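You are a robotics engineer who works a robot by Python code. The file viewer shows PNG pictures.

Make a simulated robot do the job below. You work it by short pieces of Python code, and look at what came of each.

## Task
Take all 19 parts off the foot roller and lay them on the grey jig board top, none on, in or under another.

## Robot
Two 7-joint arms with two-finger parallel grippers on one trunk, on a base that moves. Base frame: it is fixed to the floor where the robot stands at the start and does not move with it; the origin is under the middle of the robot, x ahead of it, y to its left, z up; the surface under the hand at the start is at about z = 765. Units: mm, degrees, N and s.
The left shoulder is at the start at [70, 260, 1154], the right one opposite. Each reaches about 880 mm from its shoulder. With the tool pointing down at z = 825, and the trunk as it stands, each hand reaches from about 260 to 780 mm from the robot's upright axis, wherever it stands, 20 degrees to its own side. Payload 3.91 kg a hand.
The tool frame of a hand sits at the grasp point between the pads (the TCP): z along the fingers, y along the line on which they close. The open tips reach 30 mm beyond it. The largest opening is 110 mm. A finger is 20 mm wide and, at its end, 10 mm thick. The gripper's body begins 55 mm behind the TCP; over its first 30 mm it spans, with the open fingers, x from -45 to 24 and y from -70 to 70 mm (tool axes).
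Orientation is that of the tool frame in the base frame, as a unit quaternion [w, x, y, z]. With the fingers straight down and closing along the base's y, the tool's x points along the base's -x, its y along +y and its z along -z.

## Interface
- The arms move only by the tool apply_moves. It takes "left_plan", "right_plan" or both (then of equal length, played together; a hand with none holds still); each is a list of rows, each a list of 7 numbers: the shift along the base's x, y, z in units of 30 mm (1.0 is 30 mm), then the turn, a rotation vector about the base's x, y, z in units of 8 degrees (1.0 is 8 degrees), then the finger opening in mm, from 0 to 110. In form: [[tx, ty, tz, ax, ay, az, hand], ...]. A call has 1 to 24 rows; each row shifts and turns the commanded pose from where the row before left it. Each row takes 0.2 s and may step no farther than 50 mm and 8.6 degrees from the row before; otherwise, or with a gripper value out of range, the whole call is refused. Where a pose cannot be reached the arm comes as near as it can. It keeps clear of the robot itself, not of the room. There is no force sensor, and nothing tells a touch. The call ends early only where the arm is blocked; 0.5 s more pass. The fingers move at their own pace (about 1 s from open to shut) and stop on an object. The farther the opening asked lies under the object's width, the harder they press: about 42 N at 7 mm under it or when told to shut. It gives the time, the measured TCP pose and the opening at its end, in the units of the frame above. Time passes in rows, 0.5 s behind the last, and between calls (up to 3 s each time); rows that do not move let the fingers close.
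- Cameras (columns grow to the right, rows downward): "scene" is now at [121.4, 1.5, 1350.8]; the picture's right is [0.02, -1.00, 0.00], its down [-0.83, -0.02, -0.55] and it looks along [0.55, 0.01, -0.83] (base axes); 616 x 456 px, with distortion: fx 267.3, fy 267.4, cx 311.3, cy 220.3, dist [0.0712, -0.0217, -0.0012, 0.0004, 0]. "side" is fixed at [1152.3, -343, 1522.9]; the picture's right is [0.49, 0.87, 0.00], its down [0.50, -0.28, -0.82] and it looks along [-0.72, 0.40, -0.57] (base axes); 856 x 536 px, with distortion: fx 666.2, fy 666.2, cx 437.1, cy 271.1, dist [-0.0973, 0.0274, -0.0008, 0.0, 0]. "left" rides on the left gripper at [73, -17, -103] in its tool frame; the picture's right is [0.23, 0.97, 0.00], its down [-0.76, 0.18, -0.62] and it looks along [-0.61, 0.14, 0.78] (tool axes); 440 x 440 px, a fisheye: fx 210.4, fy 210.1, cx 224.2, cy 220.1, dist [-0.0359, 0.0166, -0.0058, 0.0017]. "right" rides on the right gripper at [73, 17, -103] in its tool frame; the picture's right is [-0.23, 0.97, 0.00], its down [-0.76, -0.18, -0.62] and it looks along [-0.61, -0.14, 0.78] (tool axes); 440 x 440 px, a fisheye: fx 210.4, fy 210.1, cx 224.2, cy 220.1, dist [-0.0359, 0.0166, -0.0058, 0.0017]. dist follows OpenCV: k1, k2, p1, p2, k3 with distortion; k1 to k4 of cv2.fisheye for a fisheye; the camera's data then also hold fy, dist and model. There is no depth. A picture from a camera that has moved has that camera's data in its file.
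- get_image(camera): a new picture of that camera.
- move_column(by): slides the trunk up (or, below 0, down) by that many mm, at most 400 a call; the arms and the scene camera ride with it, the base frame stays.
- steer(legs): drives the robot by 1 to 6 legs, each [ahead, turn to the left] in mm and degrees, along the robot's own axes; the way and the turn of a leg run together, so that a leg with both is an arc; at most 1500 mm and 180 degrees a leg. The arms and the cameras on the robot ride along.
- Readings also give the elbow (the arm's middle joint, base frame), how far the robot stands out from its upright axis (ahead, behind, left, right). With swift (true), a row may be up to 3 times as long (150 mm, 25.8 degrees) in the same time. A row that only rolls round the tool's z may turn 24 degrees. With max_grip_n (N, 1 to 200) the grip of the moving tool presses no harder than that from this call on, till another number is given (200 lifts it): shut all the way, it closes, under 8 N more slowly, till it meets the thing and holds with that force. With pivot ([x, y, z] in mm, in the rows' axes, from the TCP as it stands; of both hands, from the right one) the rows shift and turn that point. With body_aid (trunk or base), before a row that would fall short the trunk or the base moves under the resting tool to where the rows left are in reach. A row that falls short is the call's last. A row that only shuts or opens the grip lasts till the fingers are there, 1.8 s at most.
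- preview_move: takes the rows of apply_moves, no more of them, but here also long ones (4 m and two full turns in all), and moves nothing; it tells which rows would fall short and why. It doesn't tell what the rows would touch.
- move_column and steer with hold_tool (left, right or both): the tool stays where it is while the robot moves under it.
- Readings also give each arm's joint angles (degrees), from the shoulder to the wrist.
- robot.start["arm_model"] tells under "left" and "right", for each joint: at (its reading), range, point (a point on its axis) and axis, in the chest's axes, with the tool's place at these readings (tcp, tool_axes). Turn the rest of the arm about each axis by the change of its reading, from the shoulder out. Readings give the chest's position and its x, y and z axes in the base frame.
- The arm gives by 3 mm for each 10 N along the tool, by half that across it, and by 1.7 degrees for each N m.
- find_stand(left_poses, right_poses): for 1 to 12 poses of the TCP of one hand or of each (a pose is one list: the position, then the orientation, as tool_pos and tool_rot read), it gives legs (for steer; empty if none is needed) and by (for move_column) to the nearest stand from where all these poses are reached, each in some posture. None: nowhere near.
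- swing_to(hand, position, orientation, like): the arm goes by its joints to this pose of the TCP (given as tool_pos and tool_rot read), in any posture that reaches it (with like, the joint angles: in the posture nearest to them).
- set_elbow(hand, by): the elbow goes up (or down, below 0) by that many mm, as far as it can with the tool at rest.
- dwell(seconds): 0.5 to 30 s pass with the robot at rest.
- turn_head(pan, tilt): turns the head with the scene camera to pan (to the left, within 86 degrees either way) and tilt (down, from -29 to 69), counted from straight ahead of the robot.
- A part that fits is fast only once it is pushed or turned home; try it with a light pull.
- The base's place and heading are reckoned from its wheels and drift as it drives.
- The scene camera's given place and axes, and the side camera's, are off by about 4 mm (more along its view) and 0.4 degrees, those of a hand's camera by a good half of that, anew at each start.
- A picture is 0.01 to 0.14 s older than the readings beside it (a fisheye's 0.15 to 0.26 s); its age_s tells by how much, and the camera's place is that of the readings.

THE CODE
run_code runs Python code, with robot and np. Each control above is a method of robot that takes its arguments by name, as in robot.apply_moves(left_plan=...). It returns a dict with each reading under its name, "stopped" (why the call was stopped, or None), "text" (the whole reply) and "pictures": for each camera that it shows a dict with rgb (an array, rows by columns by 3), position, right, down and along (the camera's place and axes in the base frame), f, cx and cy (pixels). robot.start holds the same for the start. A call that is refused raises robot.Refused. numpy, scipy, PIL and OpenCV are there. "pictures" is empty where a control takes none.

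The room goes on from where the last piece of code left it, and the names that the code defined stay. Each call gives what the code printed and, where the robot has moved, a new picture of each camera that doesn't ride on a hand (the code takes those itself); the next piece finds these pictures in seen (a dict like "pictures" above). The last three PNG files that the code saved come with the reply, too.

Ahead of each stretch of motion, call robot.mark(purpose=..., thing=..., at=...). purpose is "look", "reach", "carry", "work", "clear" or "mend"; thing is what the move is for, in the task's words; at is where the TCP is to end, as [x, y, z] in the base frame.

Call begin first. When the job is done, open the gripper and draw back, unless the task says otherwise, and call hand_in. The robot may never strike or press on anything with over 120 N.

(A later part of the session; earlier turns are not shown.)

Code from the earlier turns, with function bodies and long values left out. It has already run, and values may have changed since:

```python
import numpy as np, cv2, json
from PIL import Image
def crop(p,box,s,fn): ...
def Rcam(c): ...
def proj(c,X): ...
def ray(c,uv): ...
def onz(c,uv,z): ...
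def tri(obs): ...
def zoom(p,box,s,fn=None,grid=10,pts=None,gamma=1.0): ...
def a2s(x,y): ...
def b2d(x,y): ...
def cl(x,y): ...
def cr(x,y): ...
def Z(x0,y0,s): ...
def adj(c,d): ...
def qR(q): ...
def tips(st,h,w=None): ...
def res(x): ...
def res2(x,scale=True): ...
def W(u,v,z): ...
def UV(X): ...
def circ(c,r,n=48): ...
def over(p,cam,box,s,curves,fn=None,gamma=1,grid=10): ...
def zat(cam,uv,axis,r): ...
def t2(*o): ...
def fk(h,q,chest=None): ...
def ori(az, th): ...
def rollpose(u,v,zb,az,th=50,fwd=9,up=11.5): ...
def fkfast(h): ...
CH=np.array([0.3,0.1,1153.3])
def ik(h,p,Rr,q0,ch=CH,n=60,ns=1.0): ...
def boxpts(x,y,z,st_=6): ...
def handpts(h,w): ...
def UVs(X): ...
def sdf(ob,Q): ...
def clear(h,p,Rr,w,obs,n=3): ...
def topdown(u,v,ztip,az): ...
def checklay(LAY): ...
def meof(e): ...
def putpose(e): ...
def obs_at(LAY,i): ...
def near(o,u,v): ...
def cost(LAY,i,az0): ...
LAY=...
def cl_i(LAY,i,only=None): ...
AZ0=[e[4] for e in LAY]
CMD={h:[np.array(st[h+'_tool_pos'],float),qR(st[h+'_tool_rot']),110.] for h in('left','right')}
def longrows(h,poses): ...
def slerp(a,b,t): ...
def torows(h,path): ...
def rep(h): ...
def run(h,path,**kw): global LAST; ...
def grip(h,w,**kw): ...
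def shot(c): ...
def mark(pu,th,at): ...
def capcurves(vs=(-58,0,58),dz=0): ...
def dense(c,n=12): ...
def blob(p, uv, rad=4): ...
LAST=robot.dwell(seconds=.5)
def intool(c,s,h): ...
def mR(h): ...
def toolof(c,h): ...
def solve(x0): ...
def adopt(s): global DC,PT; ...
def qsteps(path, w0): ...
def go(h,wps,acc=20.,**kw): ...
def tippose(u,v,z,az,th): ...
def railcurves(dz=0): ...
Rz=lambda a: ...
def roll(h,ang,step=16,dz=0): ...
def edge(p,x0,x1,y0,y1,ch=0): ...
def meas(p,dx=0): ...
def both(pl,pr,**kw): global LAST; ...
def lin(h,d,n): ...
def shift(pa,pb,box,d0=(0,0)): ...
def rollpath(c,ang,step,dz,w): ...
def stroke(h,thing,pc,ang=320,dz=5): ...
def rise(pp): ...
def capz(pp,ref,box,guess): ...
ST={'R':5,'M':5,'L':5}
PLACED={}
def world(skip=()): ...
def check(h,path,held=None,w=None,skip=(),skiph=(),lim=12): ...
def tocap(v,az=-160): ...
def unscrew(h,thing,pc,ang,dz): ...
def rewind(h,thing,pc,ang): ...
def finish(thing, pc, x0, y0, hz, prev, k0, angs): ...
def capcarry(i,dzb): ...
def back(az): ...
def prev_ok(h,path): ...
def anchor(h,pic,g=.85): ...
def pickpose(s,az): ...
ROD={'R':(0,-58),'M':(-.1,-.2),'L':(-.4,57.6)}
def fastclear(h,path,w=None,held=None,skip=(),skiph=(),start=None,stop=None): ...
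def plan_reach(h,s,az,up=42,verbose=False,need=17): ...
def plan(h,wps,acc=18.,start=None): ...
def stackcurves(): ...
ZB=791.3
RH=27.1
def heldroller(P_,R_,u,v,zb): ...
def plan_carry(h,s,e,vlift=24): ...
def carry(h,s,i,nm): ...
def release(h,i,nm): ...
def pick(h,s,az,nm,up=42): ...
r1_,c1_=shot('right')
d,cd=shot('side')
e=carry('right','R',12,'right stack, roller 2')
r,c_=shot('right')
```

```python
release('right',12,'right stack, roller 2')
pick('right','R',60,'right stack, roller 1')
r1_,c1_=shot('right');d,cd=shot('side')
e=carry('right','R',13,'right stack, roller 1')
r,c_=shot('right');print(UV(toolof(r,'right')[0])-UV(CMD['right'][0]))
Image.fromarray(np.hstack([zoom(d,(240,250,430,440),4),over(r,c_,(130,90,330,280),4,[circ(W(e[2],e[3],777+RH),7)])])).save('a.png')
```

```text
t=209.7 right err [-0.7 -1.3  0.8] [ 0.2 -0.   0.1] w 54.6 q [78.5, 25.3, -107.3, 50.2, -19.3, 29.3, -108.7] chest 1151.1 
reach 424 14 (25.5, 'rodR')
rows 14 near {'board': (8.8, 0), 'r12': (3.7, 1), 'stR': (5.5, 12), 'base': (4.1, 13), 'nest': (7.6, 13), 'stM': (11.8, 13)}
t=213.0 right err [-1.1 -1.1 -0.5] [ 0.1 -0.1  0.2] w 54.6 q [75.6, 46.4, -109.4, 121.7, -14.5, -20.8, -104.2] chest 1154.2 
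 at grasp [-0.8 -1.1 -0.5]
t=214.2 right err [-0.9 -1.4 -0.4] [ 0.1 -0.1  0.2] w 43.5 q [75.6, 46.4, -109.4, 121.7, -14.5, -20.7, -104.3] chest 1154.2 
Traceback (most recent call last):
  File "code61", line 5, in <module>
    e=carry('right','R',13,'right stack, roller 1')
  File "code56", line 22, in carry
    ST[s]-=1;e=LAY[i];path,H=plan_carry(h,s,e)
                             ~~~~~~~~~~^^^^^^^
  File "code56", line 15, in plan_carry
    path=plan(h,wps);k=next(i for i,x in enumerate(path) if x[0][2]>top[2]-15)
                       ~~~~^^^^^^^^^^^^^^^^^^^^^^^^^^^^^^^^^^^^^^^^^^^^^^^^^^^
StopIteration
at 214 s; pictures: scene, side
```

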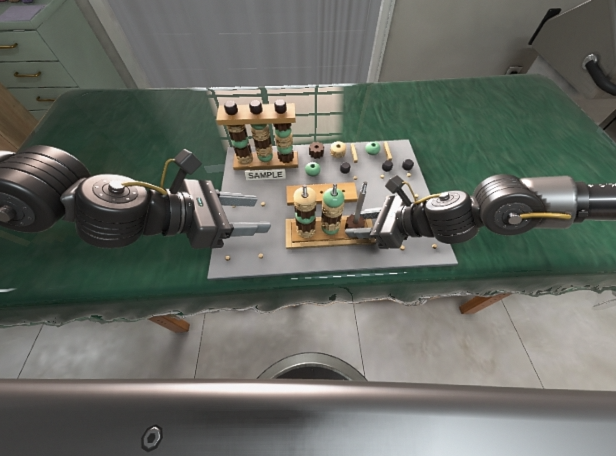

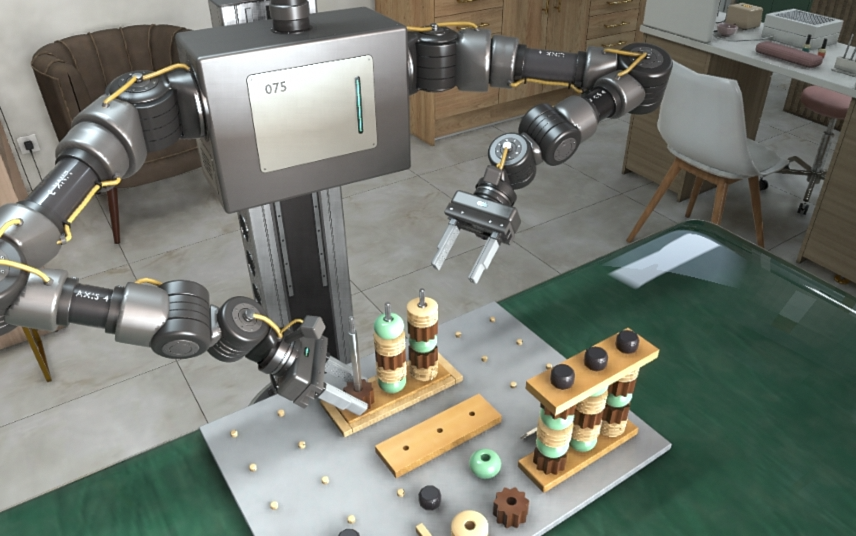

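```python
ST['R']=1
d,cd=shot('side');s_,cs=shot('scene')
print(UV(onz(cd,(429.5,493),797)[0]),UV(onz(cs,(345,166.5),797)[0]))
zoom(d,(320,430,540,536),7,'a.png');zoom(s_,(295,130,430,210),11,'b.png')
# replay the last reach from the release pose
sv=list(CMD['right']);e=LAY[12];pt,Rt=rollpose(e[2],e[3],776.4,e[4]);CMD['right']=[pt,Rt,55.]
path,full,_=plan_reach('right','R',60);check('right',full,lim=40);print([UV(x[0]).round(0).tolist() for x in full])
CMD['right']=sv
print(LAST['text'])
```

```text
[203.91143282 -64.36855728 797.        ] [198.46227993 -63.18002878 797.        ]
reach 424 14 (25.5, 'rodR')
rows 14 near {'s1': (19.9, 0), 's2': (15.8, 0), 'board': (8.8, 0), 'cap0': (18.6, 0), 'cap1': (22.6, 0), 'cap2': (19.7, 0), 'r12': (3.7, 1), 'stR': (5.5, 12), 'rodR': (14.9, 13), 'nest': (7.6, 13), 'base': (4.1, 13), 'stM': (11.8, 13), 'rodM': (30.8, 13)}
[[265.0, -166.0, 818.0], [260.0, -165.0, 843.0], [228.0, -161.0, 851.0], [192.0, -156.0, 853.0], [156.0, -151.0, 855.0], [120.0, -146.0, 856.0], [84.0, -141.0, 858.0], [48.0, -136.0, 860.0], [12.0, -131.0, 862.0], [-23.0, -124.0, 862.0], [-27.0, -106.0, 850.0], [-20.0, -92.0, 839.0], [-12.0, -78.0, 828.0], [-7.0, -70.0, 822.0]]
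t: 214.2
left_tool_pos: [403.2, 123.6, 944.7]
left_tool_rot: [0.252, 0.758, -0.448, 0.402]
left_gripper_width: 57.7
left_joint angles: [88.4, 56.2, -108.4, 143.9, -18.4, -28.5, -90.1]
left_elbow: [307.7, 557.9, 1139.2]
right_tool_pos: [464.6, -109.0, 821.7]
right_tool_rot: [-0.227, 0.765, 0.485, 0.358]
right_gripper_width: 43.5
right_joint angles: [75.6, 46.4, -109.4, 121.7, -14.5, -20.7, -104.3]
right_elbow: [340.0, -515.2, 1073.9]
right joints allow a turn about the tool's z of: [280.0, -70.0]
trunk travel left (down, up): [-664.0, 276.0]
robot x, y, heading: [-1.4, 4.5, -0.1]
stands out: [506.0, 284.0, 631.0, 589.0]
chest position: [0.1, -1.0, 1154.2]
chest axes: [[1.0, 0.0, -0.0001], [0.0, 1.0, 0.0], [0.0001, 0.0, 1.0]]
head pan, tilt: [1.3, 56.5]
at 214 s; pictures: a.png, b.png
```

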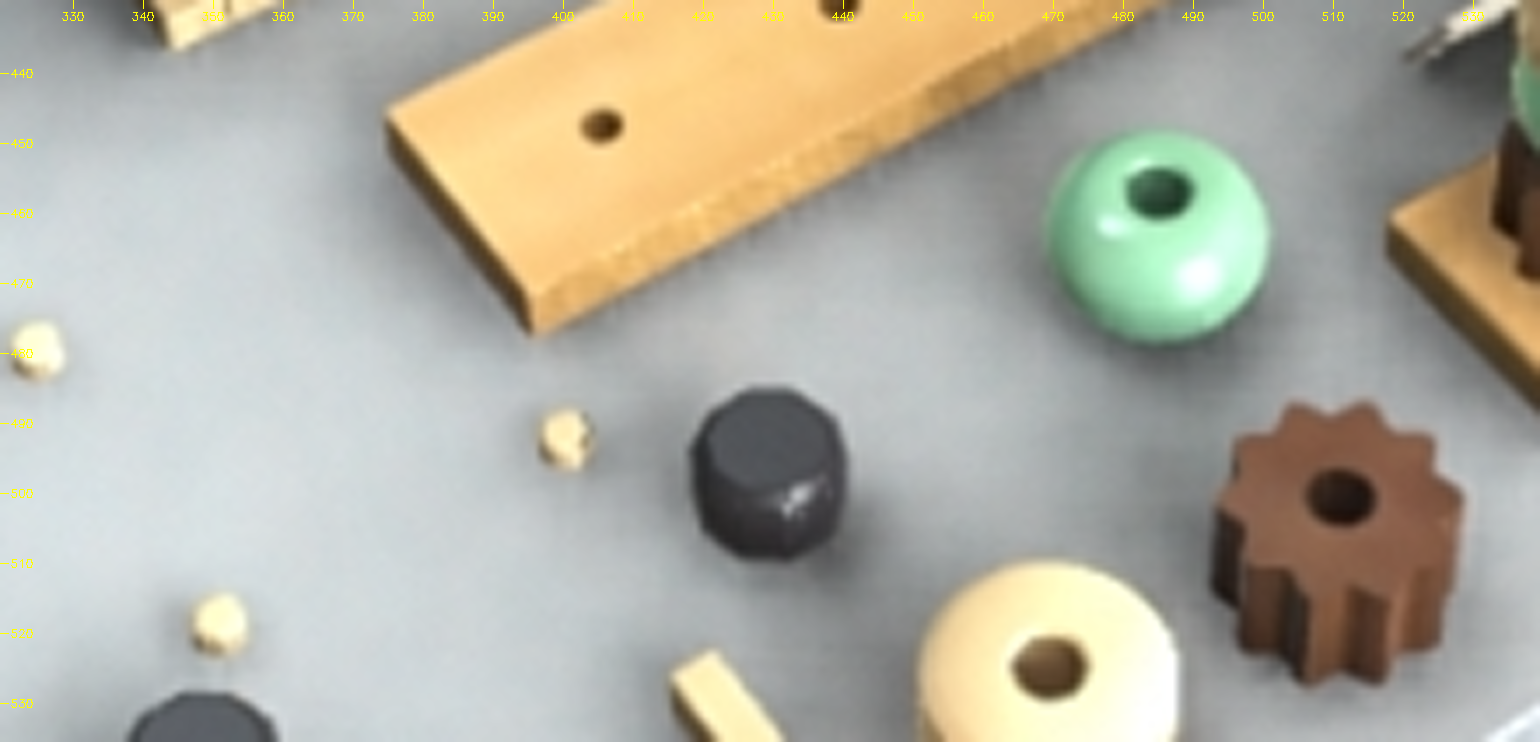

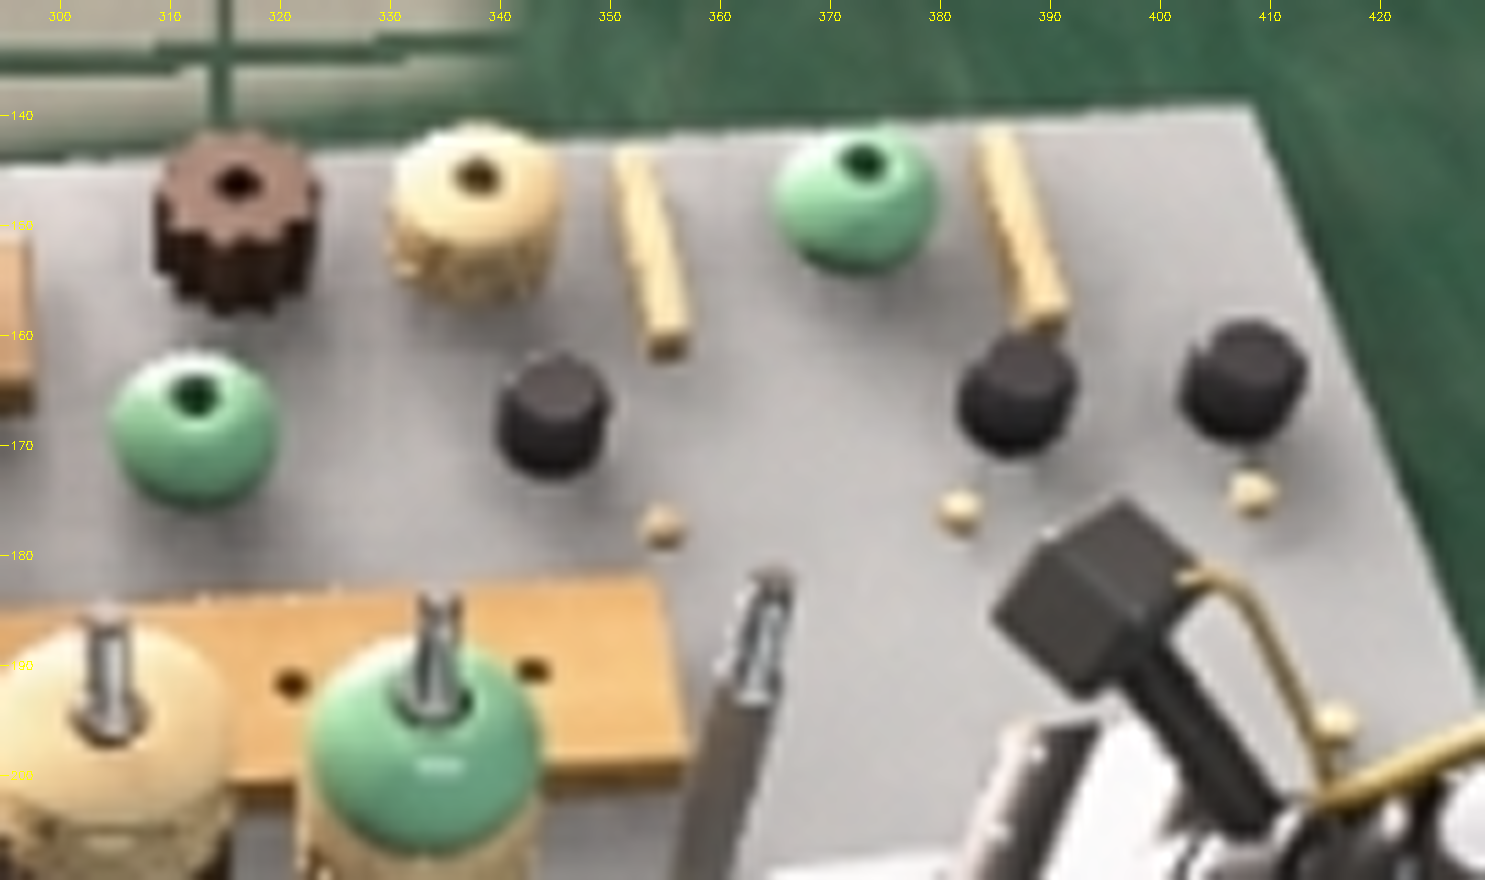

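```python
LAY[0][2:4]=[202,-64];PLACED['cap0']=meof(LAY[0])
def plan_carry(h,s,e,vlift=24):
    c=CMD[h];zb=ZB+RH*ST[s];H=heldroller(c[0],c[1],*ROD[s],zb)
    pt,Rt=rollpose(e[2],e[3],776.9-.5,e[4]);top=c[0]+[0,0,987-zb];hov=pt+[0,0,42];cands=[]
    for f,z in [(None,0)]+[(f,z) for f in(.5,.7,.85,1.) for z in(-60,-30,0,15)]:
        wps=[(top,c[1],0,21,vlift)]
        if f is not None:
            pv=top+(hov-top)*f;pv[2]=top[2]+z;a,b=np.linalg.norm(pv-top),np.linalg.norm(pv-hov)
            wps.append((pv,slerp(c[1],Rt,min(1,1.3*a/(a+b))),0,90,44))
        wps+=[(hov,Rt,0,24,44),(pt,Rt,0,0,11)]
        Ls=np.array([x[0] for x in wps]);cands.append((np.linalg.norm(np.diff(Ls,axis=0),axis=1).sum(),wps))
    cands.sort(key=lambda x:x[0]);best=None
    for Ln,wps in cands:
        path=plan(h,wps);ks=[i for i,x in enumerate(path) if x[0][2]>top[2]-15]
        if not ks or max(x[0][2] for x in path)<top[2]-7: continue
        k=ks[0];j=next(i for i,x in enumerate(path) if i>k and x[0][2]<hov[2]+10)
        cl_=fastclear(h,path[k+1:j],w=45,held=H,start=path[k])
        if best is None or cl_[0]>best[0][0]: best=(cl_,path,Ln)
        if cl_[0]>16: break
    print('carry',round(best[2]),len(best[1]),best[0]);return best[1],H
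LAY[14][2:5]=[205,-125,55];AZ0[14]=45
for stp in(3,2,2,1):
    for i in(14,15,16):
        best=cost(LAY,i,AZ0[i])
        for k in(2,3,4):
            for s in(1,-1):
                for _ in range(4):
                    d_=s*stp*(2 if k==4 else 1);LAY[i][k]+=d_;c=cost(LAY,i,AZ0[i])
                    if c<best-2e-3: best=c
                    else: LAY[i][k]-=d_;break
for i in range(13,19): print(i,LAY[i],sorted([(round(d_,1),k) for k,d_ in cl_i(LAY,i).items()])[:4])
ST['R']=0;path,H=plan_carry('right','R',LAY[13]);check('right',path,H,w=44,skiph=('rodR','base'));ST['R']=1
print([UV(x[0]).round(0).tolist() for x in path])
```

```text
13 ['right', 'r', 49, -138, 82] [(9.5, 'self_nest'), (12.1, 'self_pRi2'), (13.5, 'pRi3'), (13.7, 'nest')]
14 ['right', 'r', 203, -130, 69] [(12.1, 'cap1'), (12.4, 'pRx'), (13.5, 'r12'), (15.1, 'self_s1')]
15 ['right', 'r', 129, -130, 42] [(10.9, 'r13'), (11.9, 'rail3'), (12.9, 'pRi4'), (19.0, 'r14')]
16 ['right', 'r', 133, -212, 13] [(15.1, 'pRo4'), (16.8, 'pRi3'), (19.4, 'self_pRo3'), (20.0, 'self_pRo4')]
17 ['right', 'r', 57, -216, 17] [(14.7, 'pRo3'), (16.2, 'self_pRo2'), (17.4, 'r13'), (18.7, 'pRi2')]
18 ['right', 'r', -17, -203, 8] [(15.9, 'pRi1'), (17.0, 'pRo2'), (22.3, 'pRo1'), (24.6, 'self_pRi1')]
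carry 259 18 (17.8, 'rodR')
rows 18 near {'held-nest': (9.4, 0), 'base': (9.8, 0), 'stM': (11.8, 0), 'board': (3.2, 17), 'held-board': (-0.6, 17)}
[[-7.0, -70.0, 833.0], [-7.0, -70.0, 855.0], [-7.0, -70.0, 878.0], [-7.0, -70.0, 901.0], [-7.0, -70.0, 924.0], [-7.0, -70.0, 947.0], [-7.0, -70.0, 969.0], [-7.0, -70.0, 992.0], [-1.0, -79.0, 1012.0], [17.0, -107.0, 997.0], [30.0, -125.0, 970.0], [37.0, -136.0, 936.0], [41.0, -143.0, 901.0], [45.0, -149.0, 866.0], [47.0, -151.0, 841.0], [47.0, -152.0, 826.0], [47.0, -152.0, 816.0], [47.0, -152.0, 807.0]]
at 214 s; pictures: none, as the robot has not moved
```

```python
_pc=plan_carry
def plan_carry(h,s,e,vlift=24):
    global ZB
    c=CMD[h];zb=ZB+RH*ST[s];H=heldroller(c[0],c[1],*ROD[s],zb)
    pt,Rt=rollpose(e[2],e[3],776.9-.5,e[4]);top=c[0]+[0,0,992-zb];hov=pt+[0,0,42];cands=[]
    for f,z in [(None,0)]+[(f,z) for f in(.5,.7,.85,1.) for z in(-60,-30,0,15)]:
        wps=[(top,c[1],0,19,vlift)]
        if f is not None:
            pv=top+(hov-top)*f;pv[2]=top[2]+z;a,b=np.linalg.norm(pv-top),np.linalg.norm(pv-hov)
            wps.append((pv,slerp(c[1],Rt,min(1,1.3*a/(a+b))),0,90,44))
        wps+=[(hov,Rt,0,24,44),(pt,Rt,0,0,11)]
        Ls=np.array([x[0] for x in wps]);cands.append((np.linalg.norm(np.diff(Ls,axis=0),axis=1).sum(),wps))
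    cands.sort(key=lambda x:x[0]);best=None
    for Ln,wps in cands:
        path=plan(h,wps);ks=[i for i,x in enumerate(path) if x[0][2]>top[2]-20]
        if not ks or max(x[0][2] for x in path)<top[2]-8: continue
        k=ks[0];j=next(i for i,x in enumerate(path) if i>k and x[0][2]<hov[2]+10)
        cl_=fastclear(h,path[k+1:j],w=45,held=H,start=path[k])
        if best is None or cl_[0]>best[0][0]: best=(cl_,path,Ln)
        if cl_[0]>18: break
    print('carry',round(best[2]),len(best[1]),best[0]);return best[1],H
e=carry('right','R',13,'right stack, roller 1')
r,c_=shot('right');print(UV(toolof(r,'right')[0])-UV(CMD['right'][0]))
over(r,c_,(130,90,330,280),4,[circ(W(e[2],e[3],777+RH),7)],'a.png')
```

```text
carry 263 18 (22.0, 'rodR')
rows 18 near {'held-nest': (9.7, 0), 'base': (10.0, 0), 'stM': (11.8, 0), 'held-board': (-0.6, 17), 'board': (3.2, 17)}
t=218.1 right err [-0.1  0.5  0.5] [ 0.  -0.1 -0.1] w 43.5 q [82.8, 47.0, -114.3, 96.9, -20.3, 21.7, -122.6] chest 1151.1 
[ 0.4520491  -0.72596101  0.75480129]
at 218 s; pictures: scene, side, a.png
```

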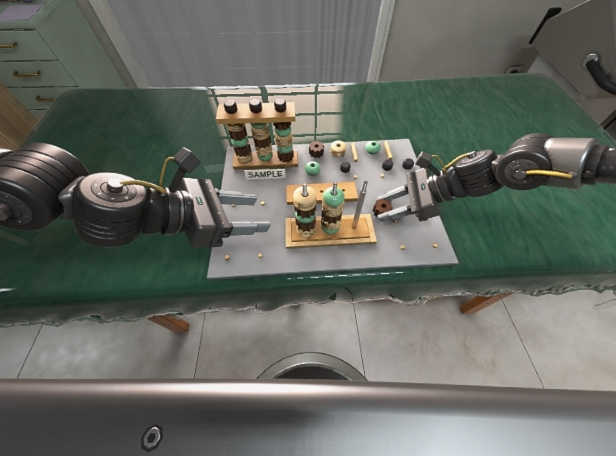

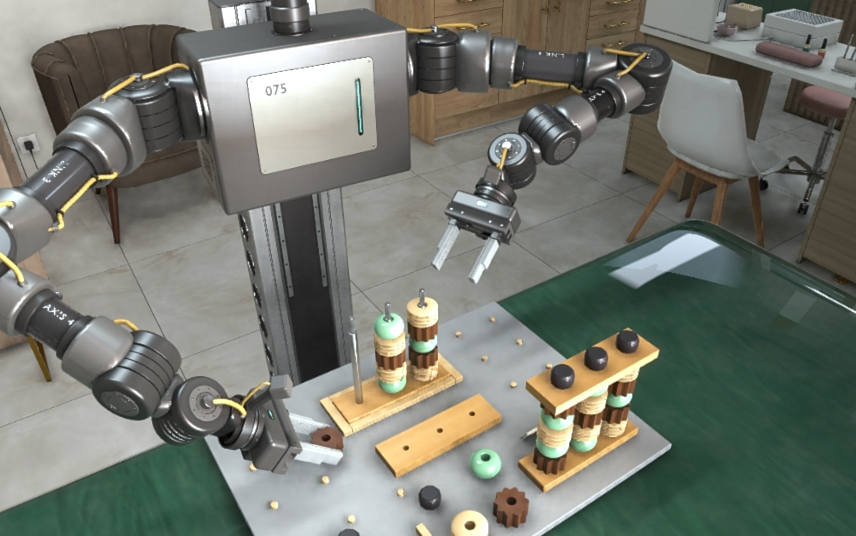

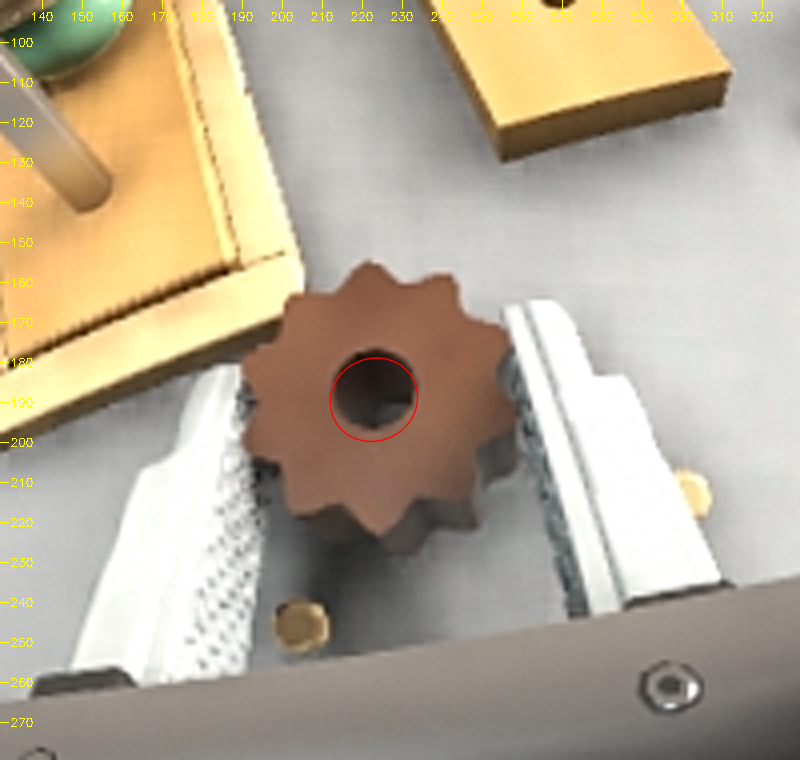

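```python
release('right',13,'right stack, roller 1')
for dz in(120,150,180):
    ch=CH+[0,0,dz];print(dz)
    q=np.array(LAST['left_joint angles'])
    for nm,(P_,R_) in [('L5',rollpose(0,58,900,-65)),('lift',rollpose(0,58,992,-65)),('L1',rollpose(0,58,791,-65))]+[(i,putpose(LAY[i])[:2]) for i in range(4,9)]:
        q,e,m=ik('left',P_,R_,q,ch);print('  ',nm,q.round(0),round(e),round(m))
    q=np.array(LAST['right_joint angles'])
    for nm,(P_,R_) in [('M5',rollpose(0,0,900,12)),('lift',rollpose(0,0,992,12)),('M1',rollpose(0,0,791,12)),('gate',rollpose(-60,-13,915,12)),('gate2',rollpose(-22,-5,970,12))]+[(i,putpose(LAY[i])[:2]) for i in(14,18)]:
        q,e,m=ik('right',P_,R_,q,ch);print('  ',nm,q.round(0),round(e),round(m))
for az in(8,12,16):
    sv=dict(ST);ST['L']=0;ST['M']=1
    P_,R_=pickpose('M',az);print(az,clear('right',P_,R_,55,{k:o for k,o in world().items() if k not in('stM','base')},4));ST.update(sv)
```

```text
t=218.7 right err [ 0.8  0.6 -1.2] [ 0.1 -0.2 -0.1] w 54.8 q [82.6, 46.9, -114.2, 96.8, -20.2, 21.7, -122.7] chest 1151.0 
120
   L5 [  67.   35. -100.  121.  -20.  -36.  -99.] 0 23
   lift [ 78.  35. -93. 130. -38. -35. -78.] 0 14
   L1 [  49.   33.  -94.  106.  -10.  -29. -120.] 0 38
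   4 [  58.   35.  -94.   80.  -19.    5. -124.] 0 48
   5 [  49.   45.  -88.   91.   -9.  -15. -115.] 0 53
   6 [  56.   39.  -95.   90.  -21.    5. -130.] 0 42
   7 [  50.   49.  -92.   97.  -15.   -2. -127.] 0 45
   8 [  38.   54.  -91.  113.   -2.  -20. -129.] 0 31
   M5 [ 30.  18. -57. 125. -53. -89. -80.] 0 19
   lift [  19.    5.  -40.  135.  -23. -102. -132.] 0 9
   M1 [  75.    5. -135.  110.  -27.  -78.  -26.] 0 12
   gate [ 40.  26. -82. 137. -23. -98. -87.] 0 7
   gate2 [  38.   22.  -72.  137.    0. -101. -118.] 0 7
   14 [  61.   14.  -75.   22.  -51.   31. -161.] 0 11
   18 [  -7.   34.  -31.  116.    3.  -48. -147.] 0 25
150
   L5 [  62.   35. -100.  117.  -16.  -34. -105.] 0 27
   lift [ 73.  35. -93. 127. -35. -36. -85.] 0 17
   L1 [  46.   32.  -95.  101.   -7.  -26. -124.] 0 43
   4 [  55.   33.  -96.   74.  -16.    8. -126.] 0 46
   5 [  47.   43.  -89.   86.   -6.  -12. -117.] 0 55
   6 [  54.   37.  -98.   85.  -17.    7. -132.] 0 40
   7 [  49.   46.  -94.   92.  -11.    0. -128.] 0 44
   8 [  37.   52.  -93.  108.    1.  -18. -131.] 0 36
   M5 [  59.   23. -107.  122.   -1.  -85.  -84.] 0 22
   lift [  43.   22.  -78.  132.    9.  -97. -121.] 0 12
   M1 [  70.    8. -141.  105.   10.  -76.  -59.] 0 6
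   gate [  64.   21. -116.  133.   -6.  -95.  -70.] 0 11
   gate2 [  54.   25.  -97.  134.   12.  -96. -106.] 0 10
   14 [  61.   14.  -98.   25.  -27.   43. -138.] 0 23
   18 [  19.   48.  -77.  110.   27.  -45. -131.] 0 34
180
   L5 [  59.   34. -101.  114.  -12.  -33. -111.] 0 30
   lift [ 67.  36. -93. 124. -30. -36. -93.] 0 20
   L1 [  44.   30.  -96.   96.   -4.  -22. -126.] 0 46
   4 [  54.   30.  -97.   68.  -13.   11. -127.] 0 45
   5 [  45.   40.  -90.   80.   -3.   -9. -118.] 0 54
   6 [  53.   34. -100.   79.  -14.   10. -133.] 0 39
   7 [  47.   44.  -97.   86.   -8.    3. -129.] 0 43
   8 [  36.   49.  -95.  102.    4.  -14. -132.] 0 40
   M5 [  65.   18. -127.  117.   34.  -82.  -99.] 0 20
   lift [  57.   23. -102.  129.   26.  -93. -115.] 0 15
   M1 [  58.   12. -135.   99.   35.  -71.  -91.] 0 12
   gate [  75.   12. -137.  128.    6.  -93.  -60.] 0 10
   gate2 [  63.   23. -112.  130.   15.  -92.  -96.] 0 14
   14 [  58.   10. -117.   16.   -2.   51. -115.] 5 14
   18 [  33.   46. -101.  104.   37.  -44. -121.] 0 40
8 [(7.6, 'nest'), (9.8, 'rodR'), (15.0, 'rodM'), (15.6, 'rodL')]
12 [(7.6, 'nest'), (9.1, 'rodR'), (14.9, 'rodL'), (15.0, 'rodM')]
16 [(7.6, 'nest'), (8.1, 'rodR'), (13.9, 'rodL'), (15.0, 'rodM')]
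at 219 s; pictures: scene, side
```

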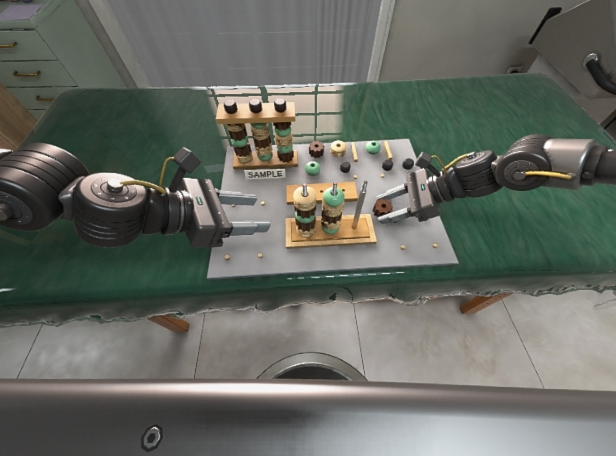

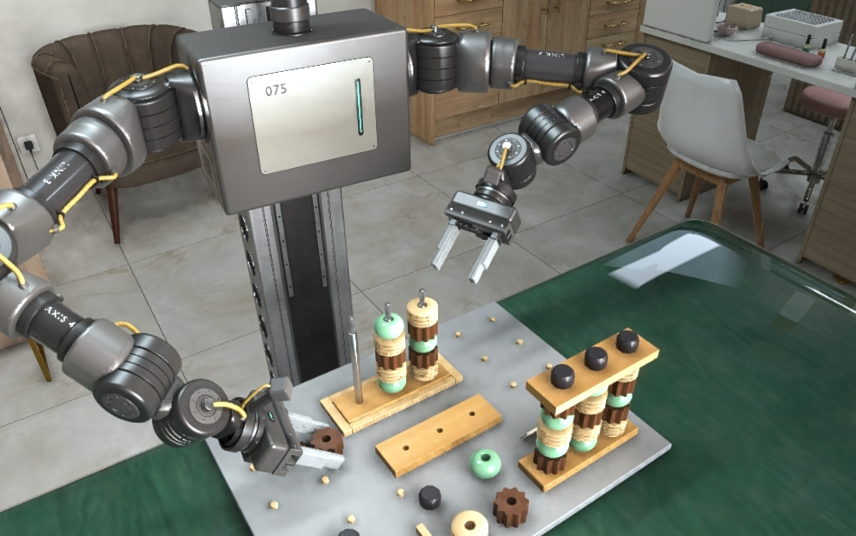

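```python
mark('clear','right stack, roller 1',CMD['right'][0]+[0,0,155])
LAST=robot.move_column(by=155,hold_tool='left');print(LAST['text'])
for h in('left','right'):
    r,c_=shot(h);pt,Rt=toolof(r,h);CMD[h]=[.5*(pt+np.array(LAST[h+'_tool_pos'])),slerp(Rt,qR(LAST[h+'_tool_rot']),.5),CMD[h][2]];print(h,UV(CMD[h][0]).round(1))
CMD['left'][2]=58.
path,full,(pg,Rg)=plan_reach('left','L',-65,up=0)
check('left',path);print([UV(x[0]).round(0).tolist() for x in full]);prev_ok('left',full)
```

```text
t: 221.7
left_tool_pos: [404.0, 122.4, 943.8]
left_tool_rot: [0.252, 0.758, -0.448, 0.402]
left_gripper_width: 57.7
left_joint angles: [61.8, 52.6, -111.9, 127.1, 4.0, -24.0, -121.4]
left_elbow: [284.8, 544.9, 1178.0]
right_tool_pos: [524.9, -183.9, 962.4]
right_tool_rot: [-0.288, 0.66, 0.621, 0.309]
right_gripper_width: 54.8
right_joint angles: [82.0, 47.0, -113.3, 96.8, -20.9, 21.5, -123.1]
right_elbow: [343.7, -519.6, 1255.6]
trunk travel left (down, up): [-819.0, 121.0]
robot x, y, heading: [-1.4, 4.5, -0.1]
stands out: [580.0, 284.0, 618.0, 598.0]
chest position: [1.2, 0.7, 1307.6]
chest axes: [[1.0, 0.0, -0.0001], [0.0, 1.0, 0.0], [0.0001, 0.0, 1.0]]
head pan, tilt: [1.3, 56.5]
left [-50.3 163.8 943.5]
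right [  46.5 -151.8  961.9]
reach 125 6 (46.1, 'stL')
rows 4 near {}
[[-46.0, 155.0, 950.0], [-35.0, 132.0, 964.0], [-25.0, 109.0, 959.0], [-17.0, 94.0, 948.0], [-10.0, 79.0, 937.0], [-6.0, 70.0, 930.0]]
at 222 s; pictures: scene, side
```

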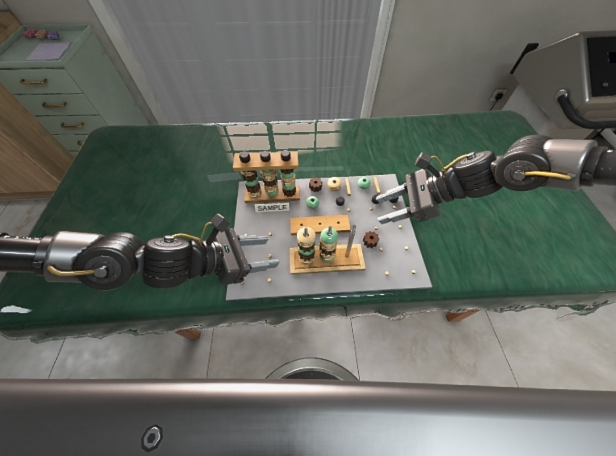

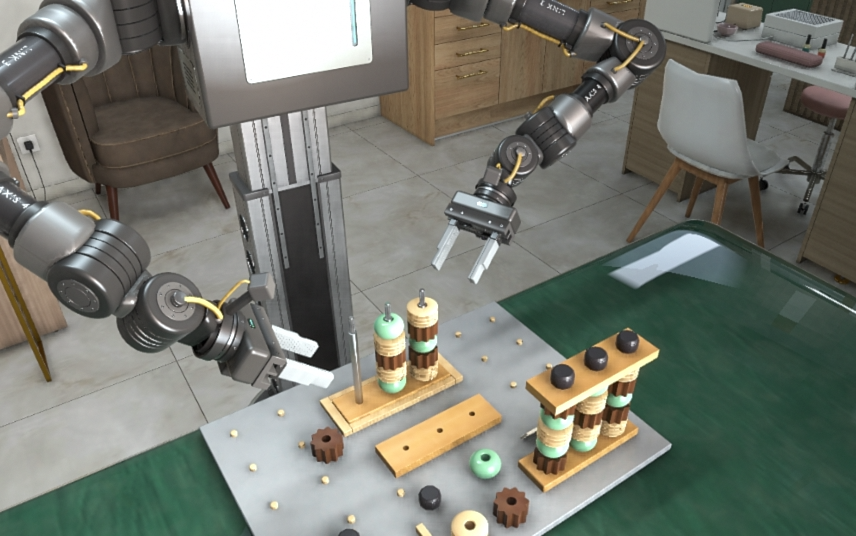

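```python
pg,Rg=pickpose('L',-65)
path=[(a,b,58.) for a,b,_ in plan('left',[(pg+42*back(-65)+[0,0,6],Rg,58,0,30)])]
check('left',path);prev_ok('left',path)
mark('reach','left stack, roller 5',pg)
run('left',path)
r,c_=shot('left');anchor('left',r,.8)
over(r,c_,(100,60,360,290),5,stackcurves(),'a.png')
```

```text
rows 4 near {}
t=222.9 left err [ 0.4  1.  -0.4] [-0.4 -0.2 -0.1] w 57.7 q [67.1, 40.4, -110.4, 122.3, -6.8, -33.1, -108.1] chest 1307.7 
anchor [ 0.5  0.5 -0.9] [-0.4 -0.2 -0.2]
at 223 s; pictures: scene, side, a.png
```

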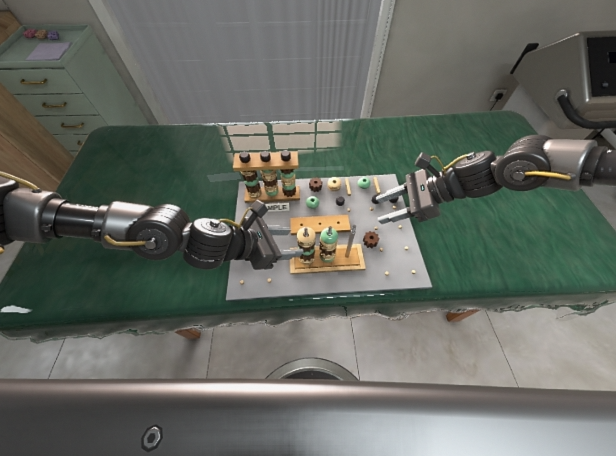

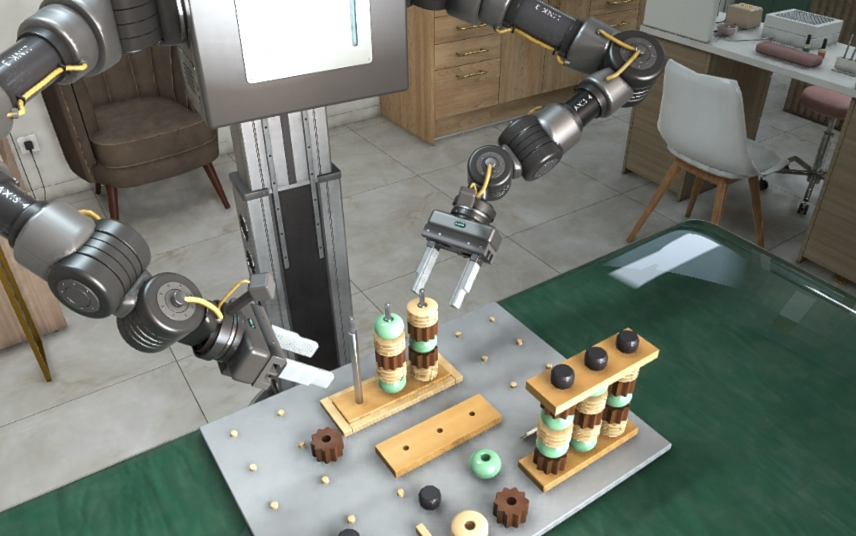

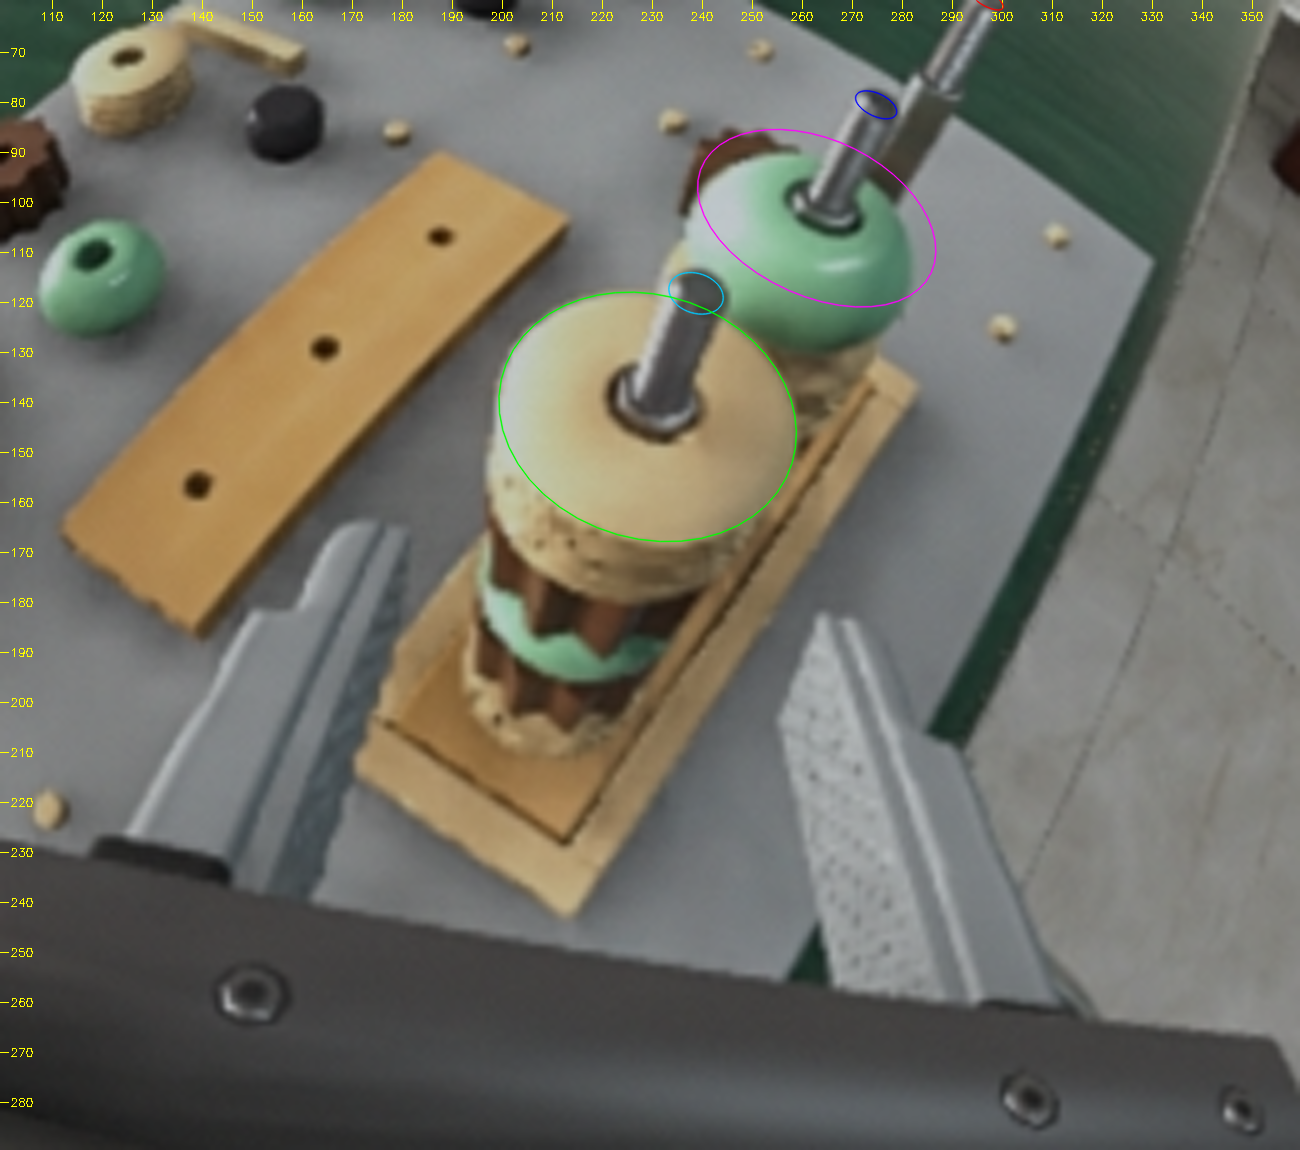

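```python
path=plan('left',[(pg,Rg,58.,0,20)]);check('left',path);prev_ok('left',path)
run('left',path);grip('left',0);assert 39<LAST['left_gripper_width']<47
r1_,c1_=shot('left')
e=carry('left','L',4,'left stack, roller 5')
r,c_=shot('left');print(UV(toolof(r,'left')[0])-UV(CMD['left'][0]))
Image.fromarray(np.hstack([zoom(r1_,(130,90,330,280),4),over(r,c_,(110,90,330,280),4,[circ(W(e[2],e[3],777+RH),7)])])).save('a.png')
```

```text
rows 3 near {'stL': (6.5, 2)}
t=223.9 left err [-0.9  1.3  0.4] [-0.4 -0.1 -0.3] w 57.7 q [68.6, 33.7, -110.5, 117.2, -8.0, -33.4, -103.9] chest 1305.6 
t=225.1 left err [-1.3  1.6  0.3] [-0.  -0.2 -0.3] w 44.2 q [68.8, 33.5, -110.5, 117.3, -8.6, -33.8, -103.5] chest 1305.6 
carry 306 15 (26.2, 'rodL')
rows 15 near {'stL': (9.2, 0), 'board': (3.2, 14), 'held-board': (-0.6, 14)}
t=228.5 left err [-0.6 -0.1  2.2] [-0.1  0.2  0. ] w 44.2 q [62.0, 31.3, -111.2, 73.9, -4.5, 9.9, -116.7] chest 1308.8 
[-0.13632689  0.26474666  2.32473282]
at 229 s; pictures: scene, side, a.png
```

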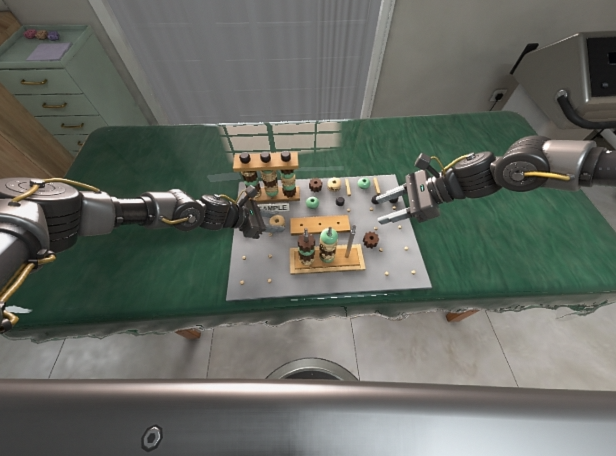

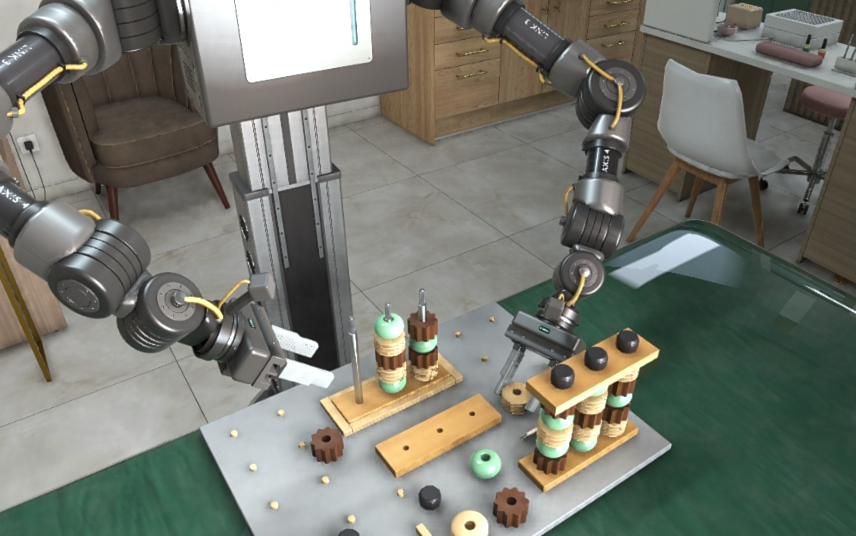

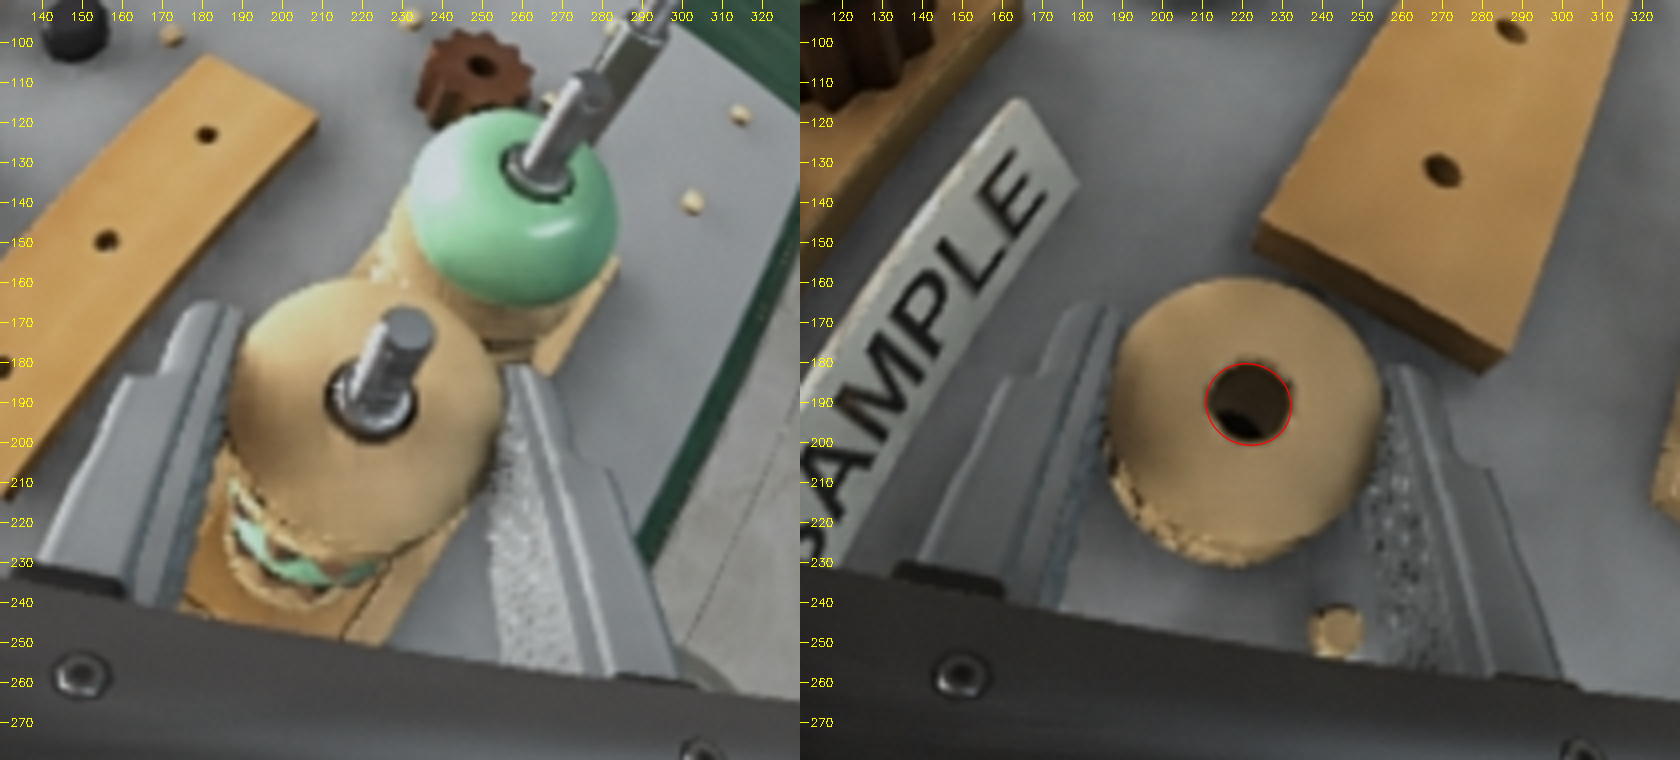

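```python
def cycle(h,s,az,iprev,i,nmprev,nm):
    release(h,iprev,nmprev)
    pick(h,s,az,nm,up=52)
    r1_,_=shot(h)
    e=carry(h,s,i,nm)
    r,c_=shot(h);print(UV(toolof(r,h)[0])-UV(CMD[h][0]))
    Image.fromarray(np.hstack([zoom(r1_,(130,90,330,280),3),over(r,c_,(100,70,350,260),3,[circ(W(e[2],e[3],777+RH),7)])])).save('a.png')
cycle('left','L',-65,4,5,'left stack, roller 5','left stack, roller 4')
```

```text
t=229.3 left err [-0.8 -0.3  2.1] [-0.1  0.2  0. ] w 55.3 q [62.0, 31.3, -111.2, 73.9, -4.5, 9.8, -116.6] chest 1308.8 
reach 308 11 (18.1, 'stL')
rows 11 near {'board': (8.8, 0), 'r4': (5.5, 1), 'stL': (5.0, 10)}
t=231.9 left err [-0.8 -0.8  1. ] [-0.1  0.3 -0.2] w 55.3 q [64.3, 33.0, -109.9, 113.3, -6.0, -32.0, -107.7] chest 1309.6 
 at grasp [-0.5 -0.9  1.5]
t=233.0 left err [-0.8 -0.5  0.8] [-0.1  0.2 -0.1] w 44.4 q [64.2, 33.0, -109.9, 113.3, -5.8, -32.1, -108.1] chest 1309.6 
carry 350 17 (25.1, 'rodL')
rows 17 near {'stL': (9.5, 0), 'board': (3.2, 16), 'held-board': (-0.6, 16)}
t=236.8 left err [1.6 1.8 2.6] [-0.3 -0.  -0.3] w 44.4 q [58.1, 41.0, -110.4, 84.9, 5.5, -10.8, -106.9] chest 1309.0 
[1.16992034 0.77277992 1.85230606]
at 237 s; pictures: scene, side, a.png
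```

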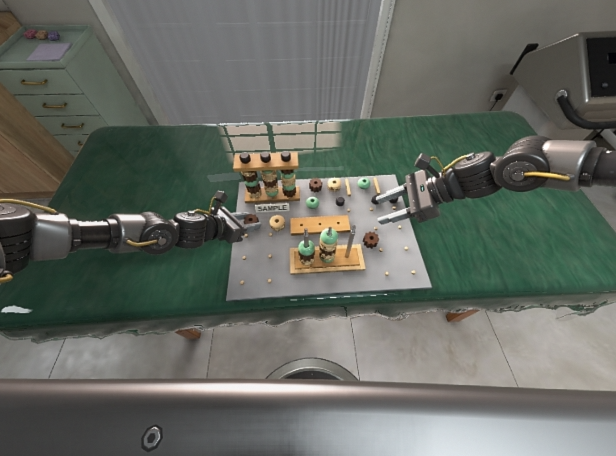

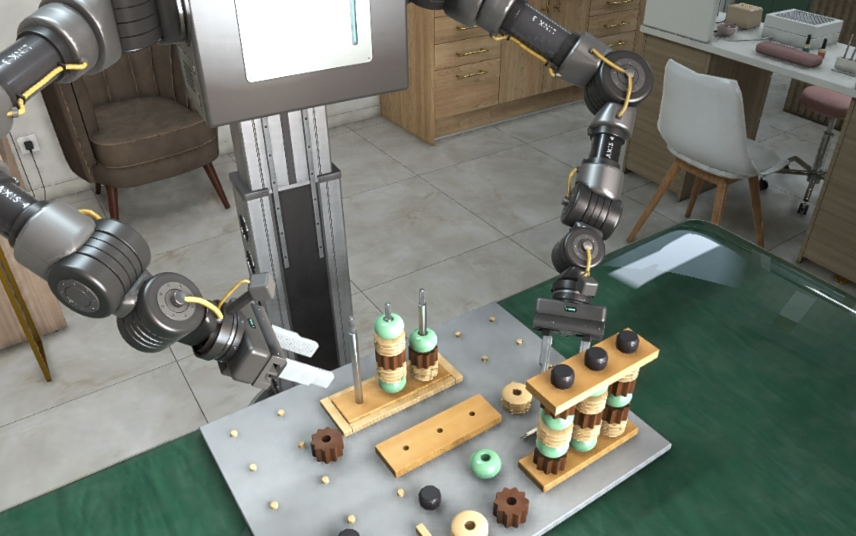

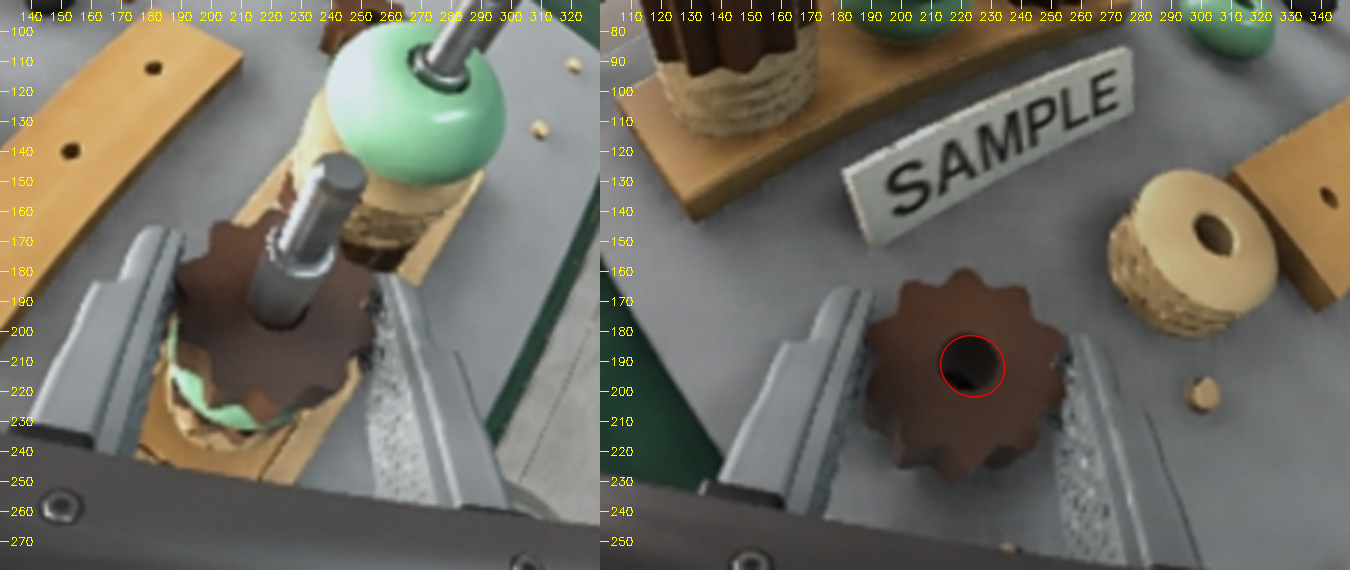

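```python
CMD['left'][0]=CMD['left'][0]+[0,0,1.0]
cycle('left','L',-65,5,6,'left stack, roller 4','left stack, roller 3')
```

```text
t=237.5 left err [0.1 0.4 0.4] [-0.3 -0.1 -0.1] w 55.4 q [57.8, 41.0, -110.4, 84.8, 5.7, -10.8, -107.1] chest 1308.9 
reach 328 12 (36.5, 'stL')
rows 12 near {'board': (9.6, 0), 'r5': (5.5, 1), 'stL': (5.0, 11)}
t=240.4 left err [ 0.2 -1.5 -0.3] [-0.1 -0.   0.1] w 55.4 q [62.1, 31.8, -111.9, 109.6, -1.7, -30.5, -111.0] chest 1306.3 
 at grasp [ 0.6 -1.6 -0.4]
t=241.5 left err [ 0.4 -1.2 -0.1] [-0.1 -0.   0.1] w 42.2 q [62.1, 31.8, -111.9, 109.6, -1.7, -30.4, -110.9] chest 1306.2 
carry 265 16 (21.6, 'rodL')
rows 16 near {'stL': (9.4, 0), 'board': (3.2, 15), 'held-board': (-0.6, 15)}
t=245.2 left err [-1.9  2.3  1.8] [-0.3  0.2  0.1] w 42.2 q [61.8, 35.1, -114.2, 84.8, -5.1, 8.8, -124.0] chest 1308.5 
[-1.0955648   1.28700491  0.89599074]
at 245 s; pictures: scene, side, a.png
```

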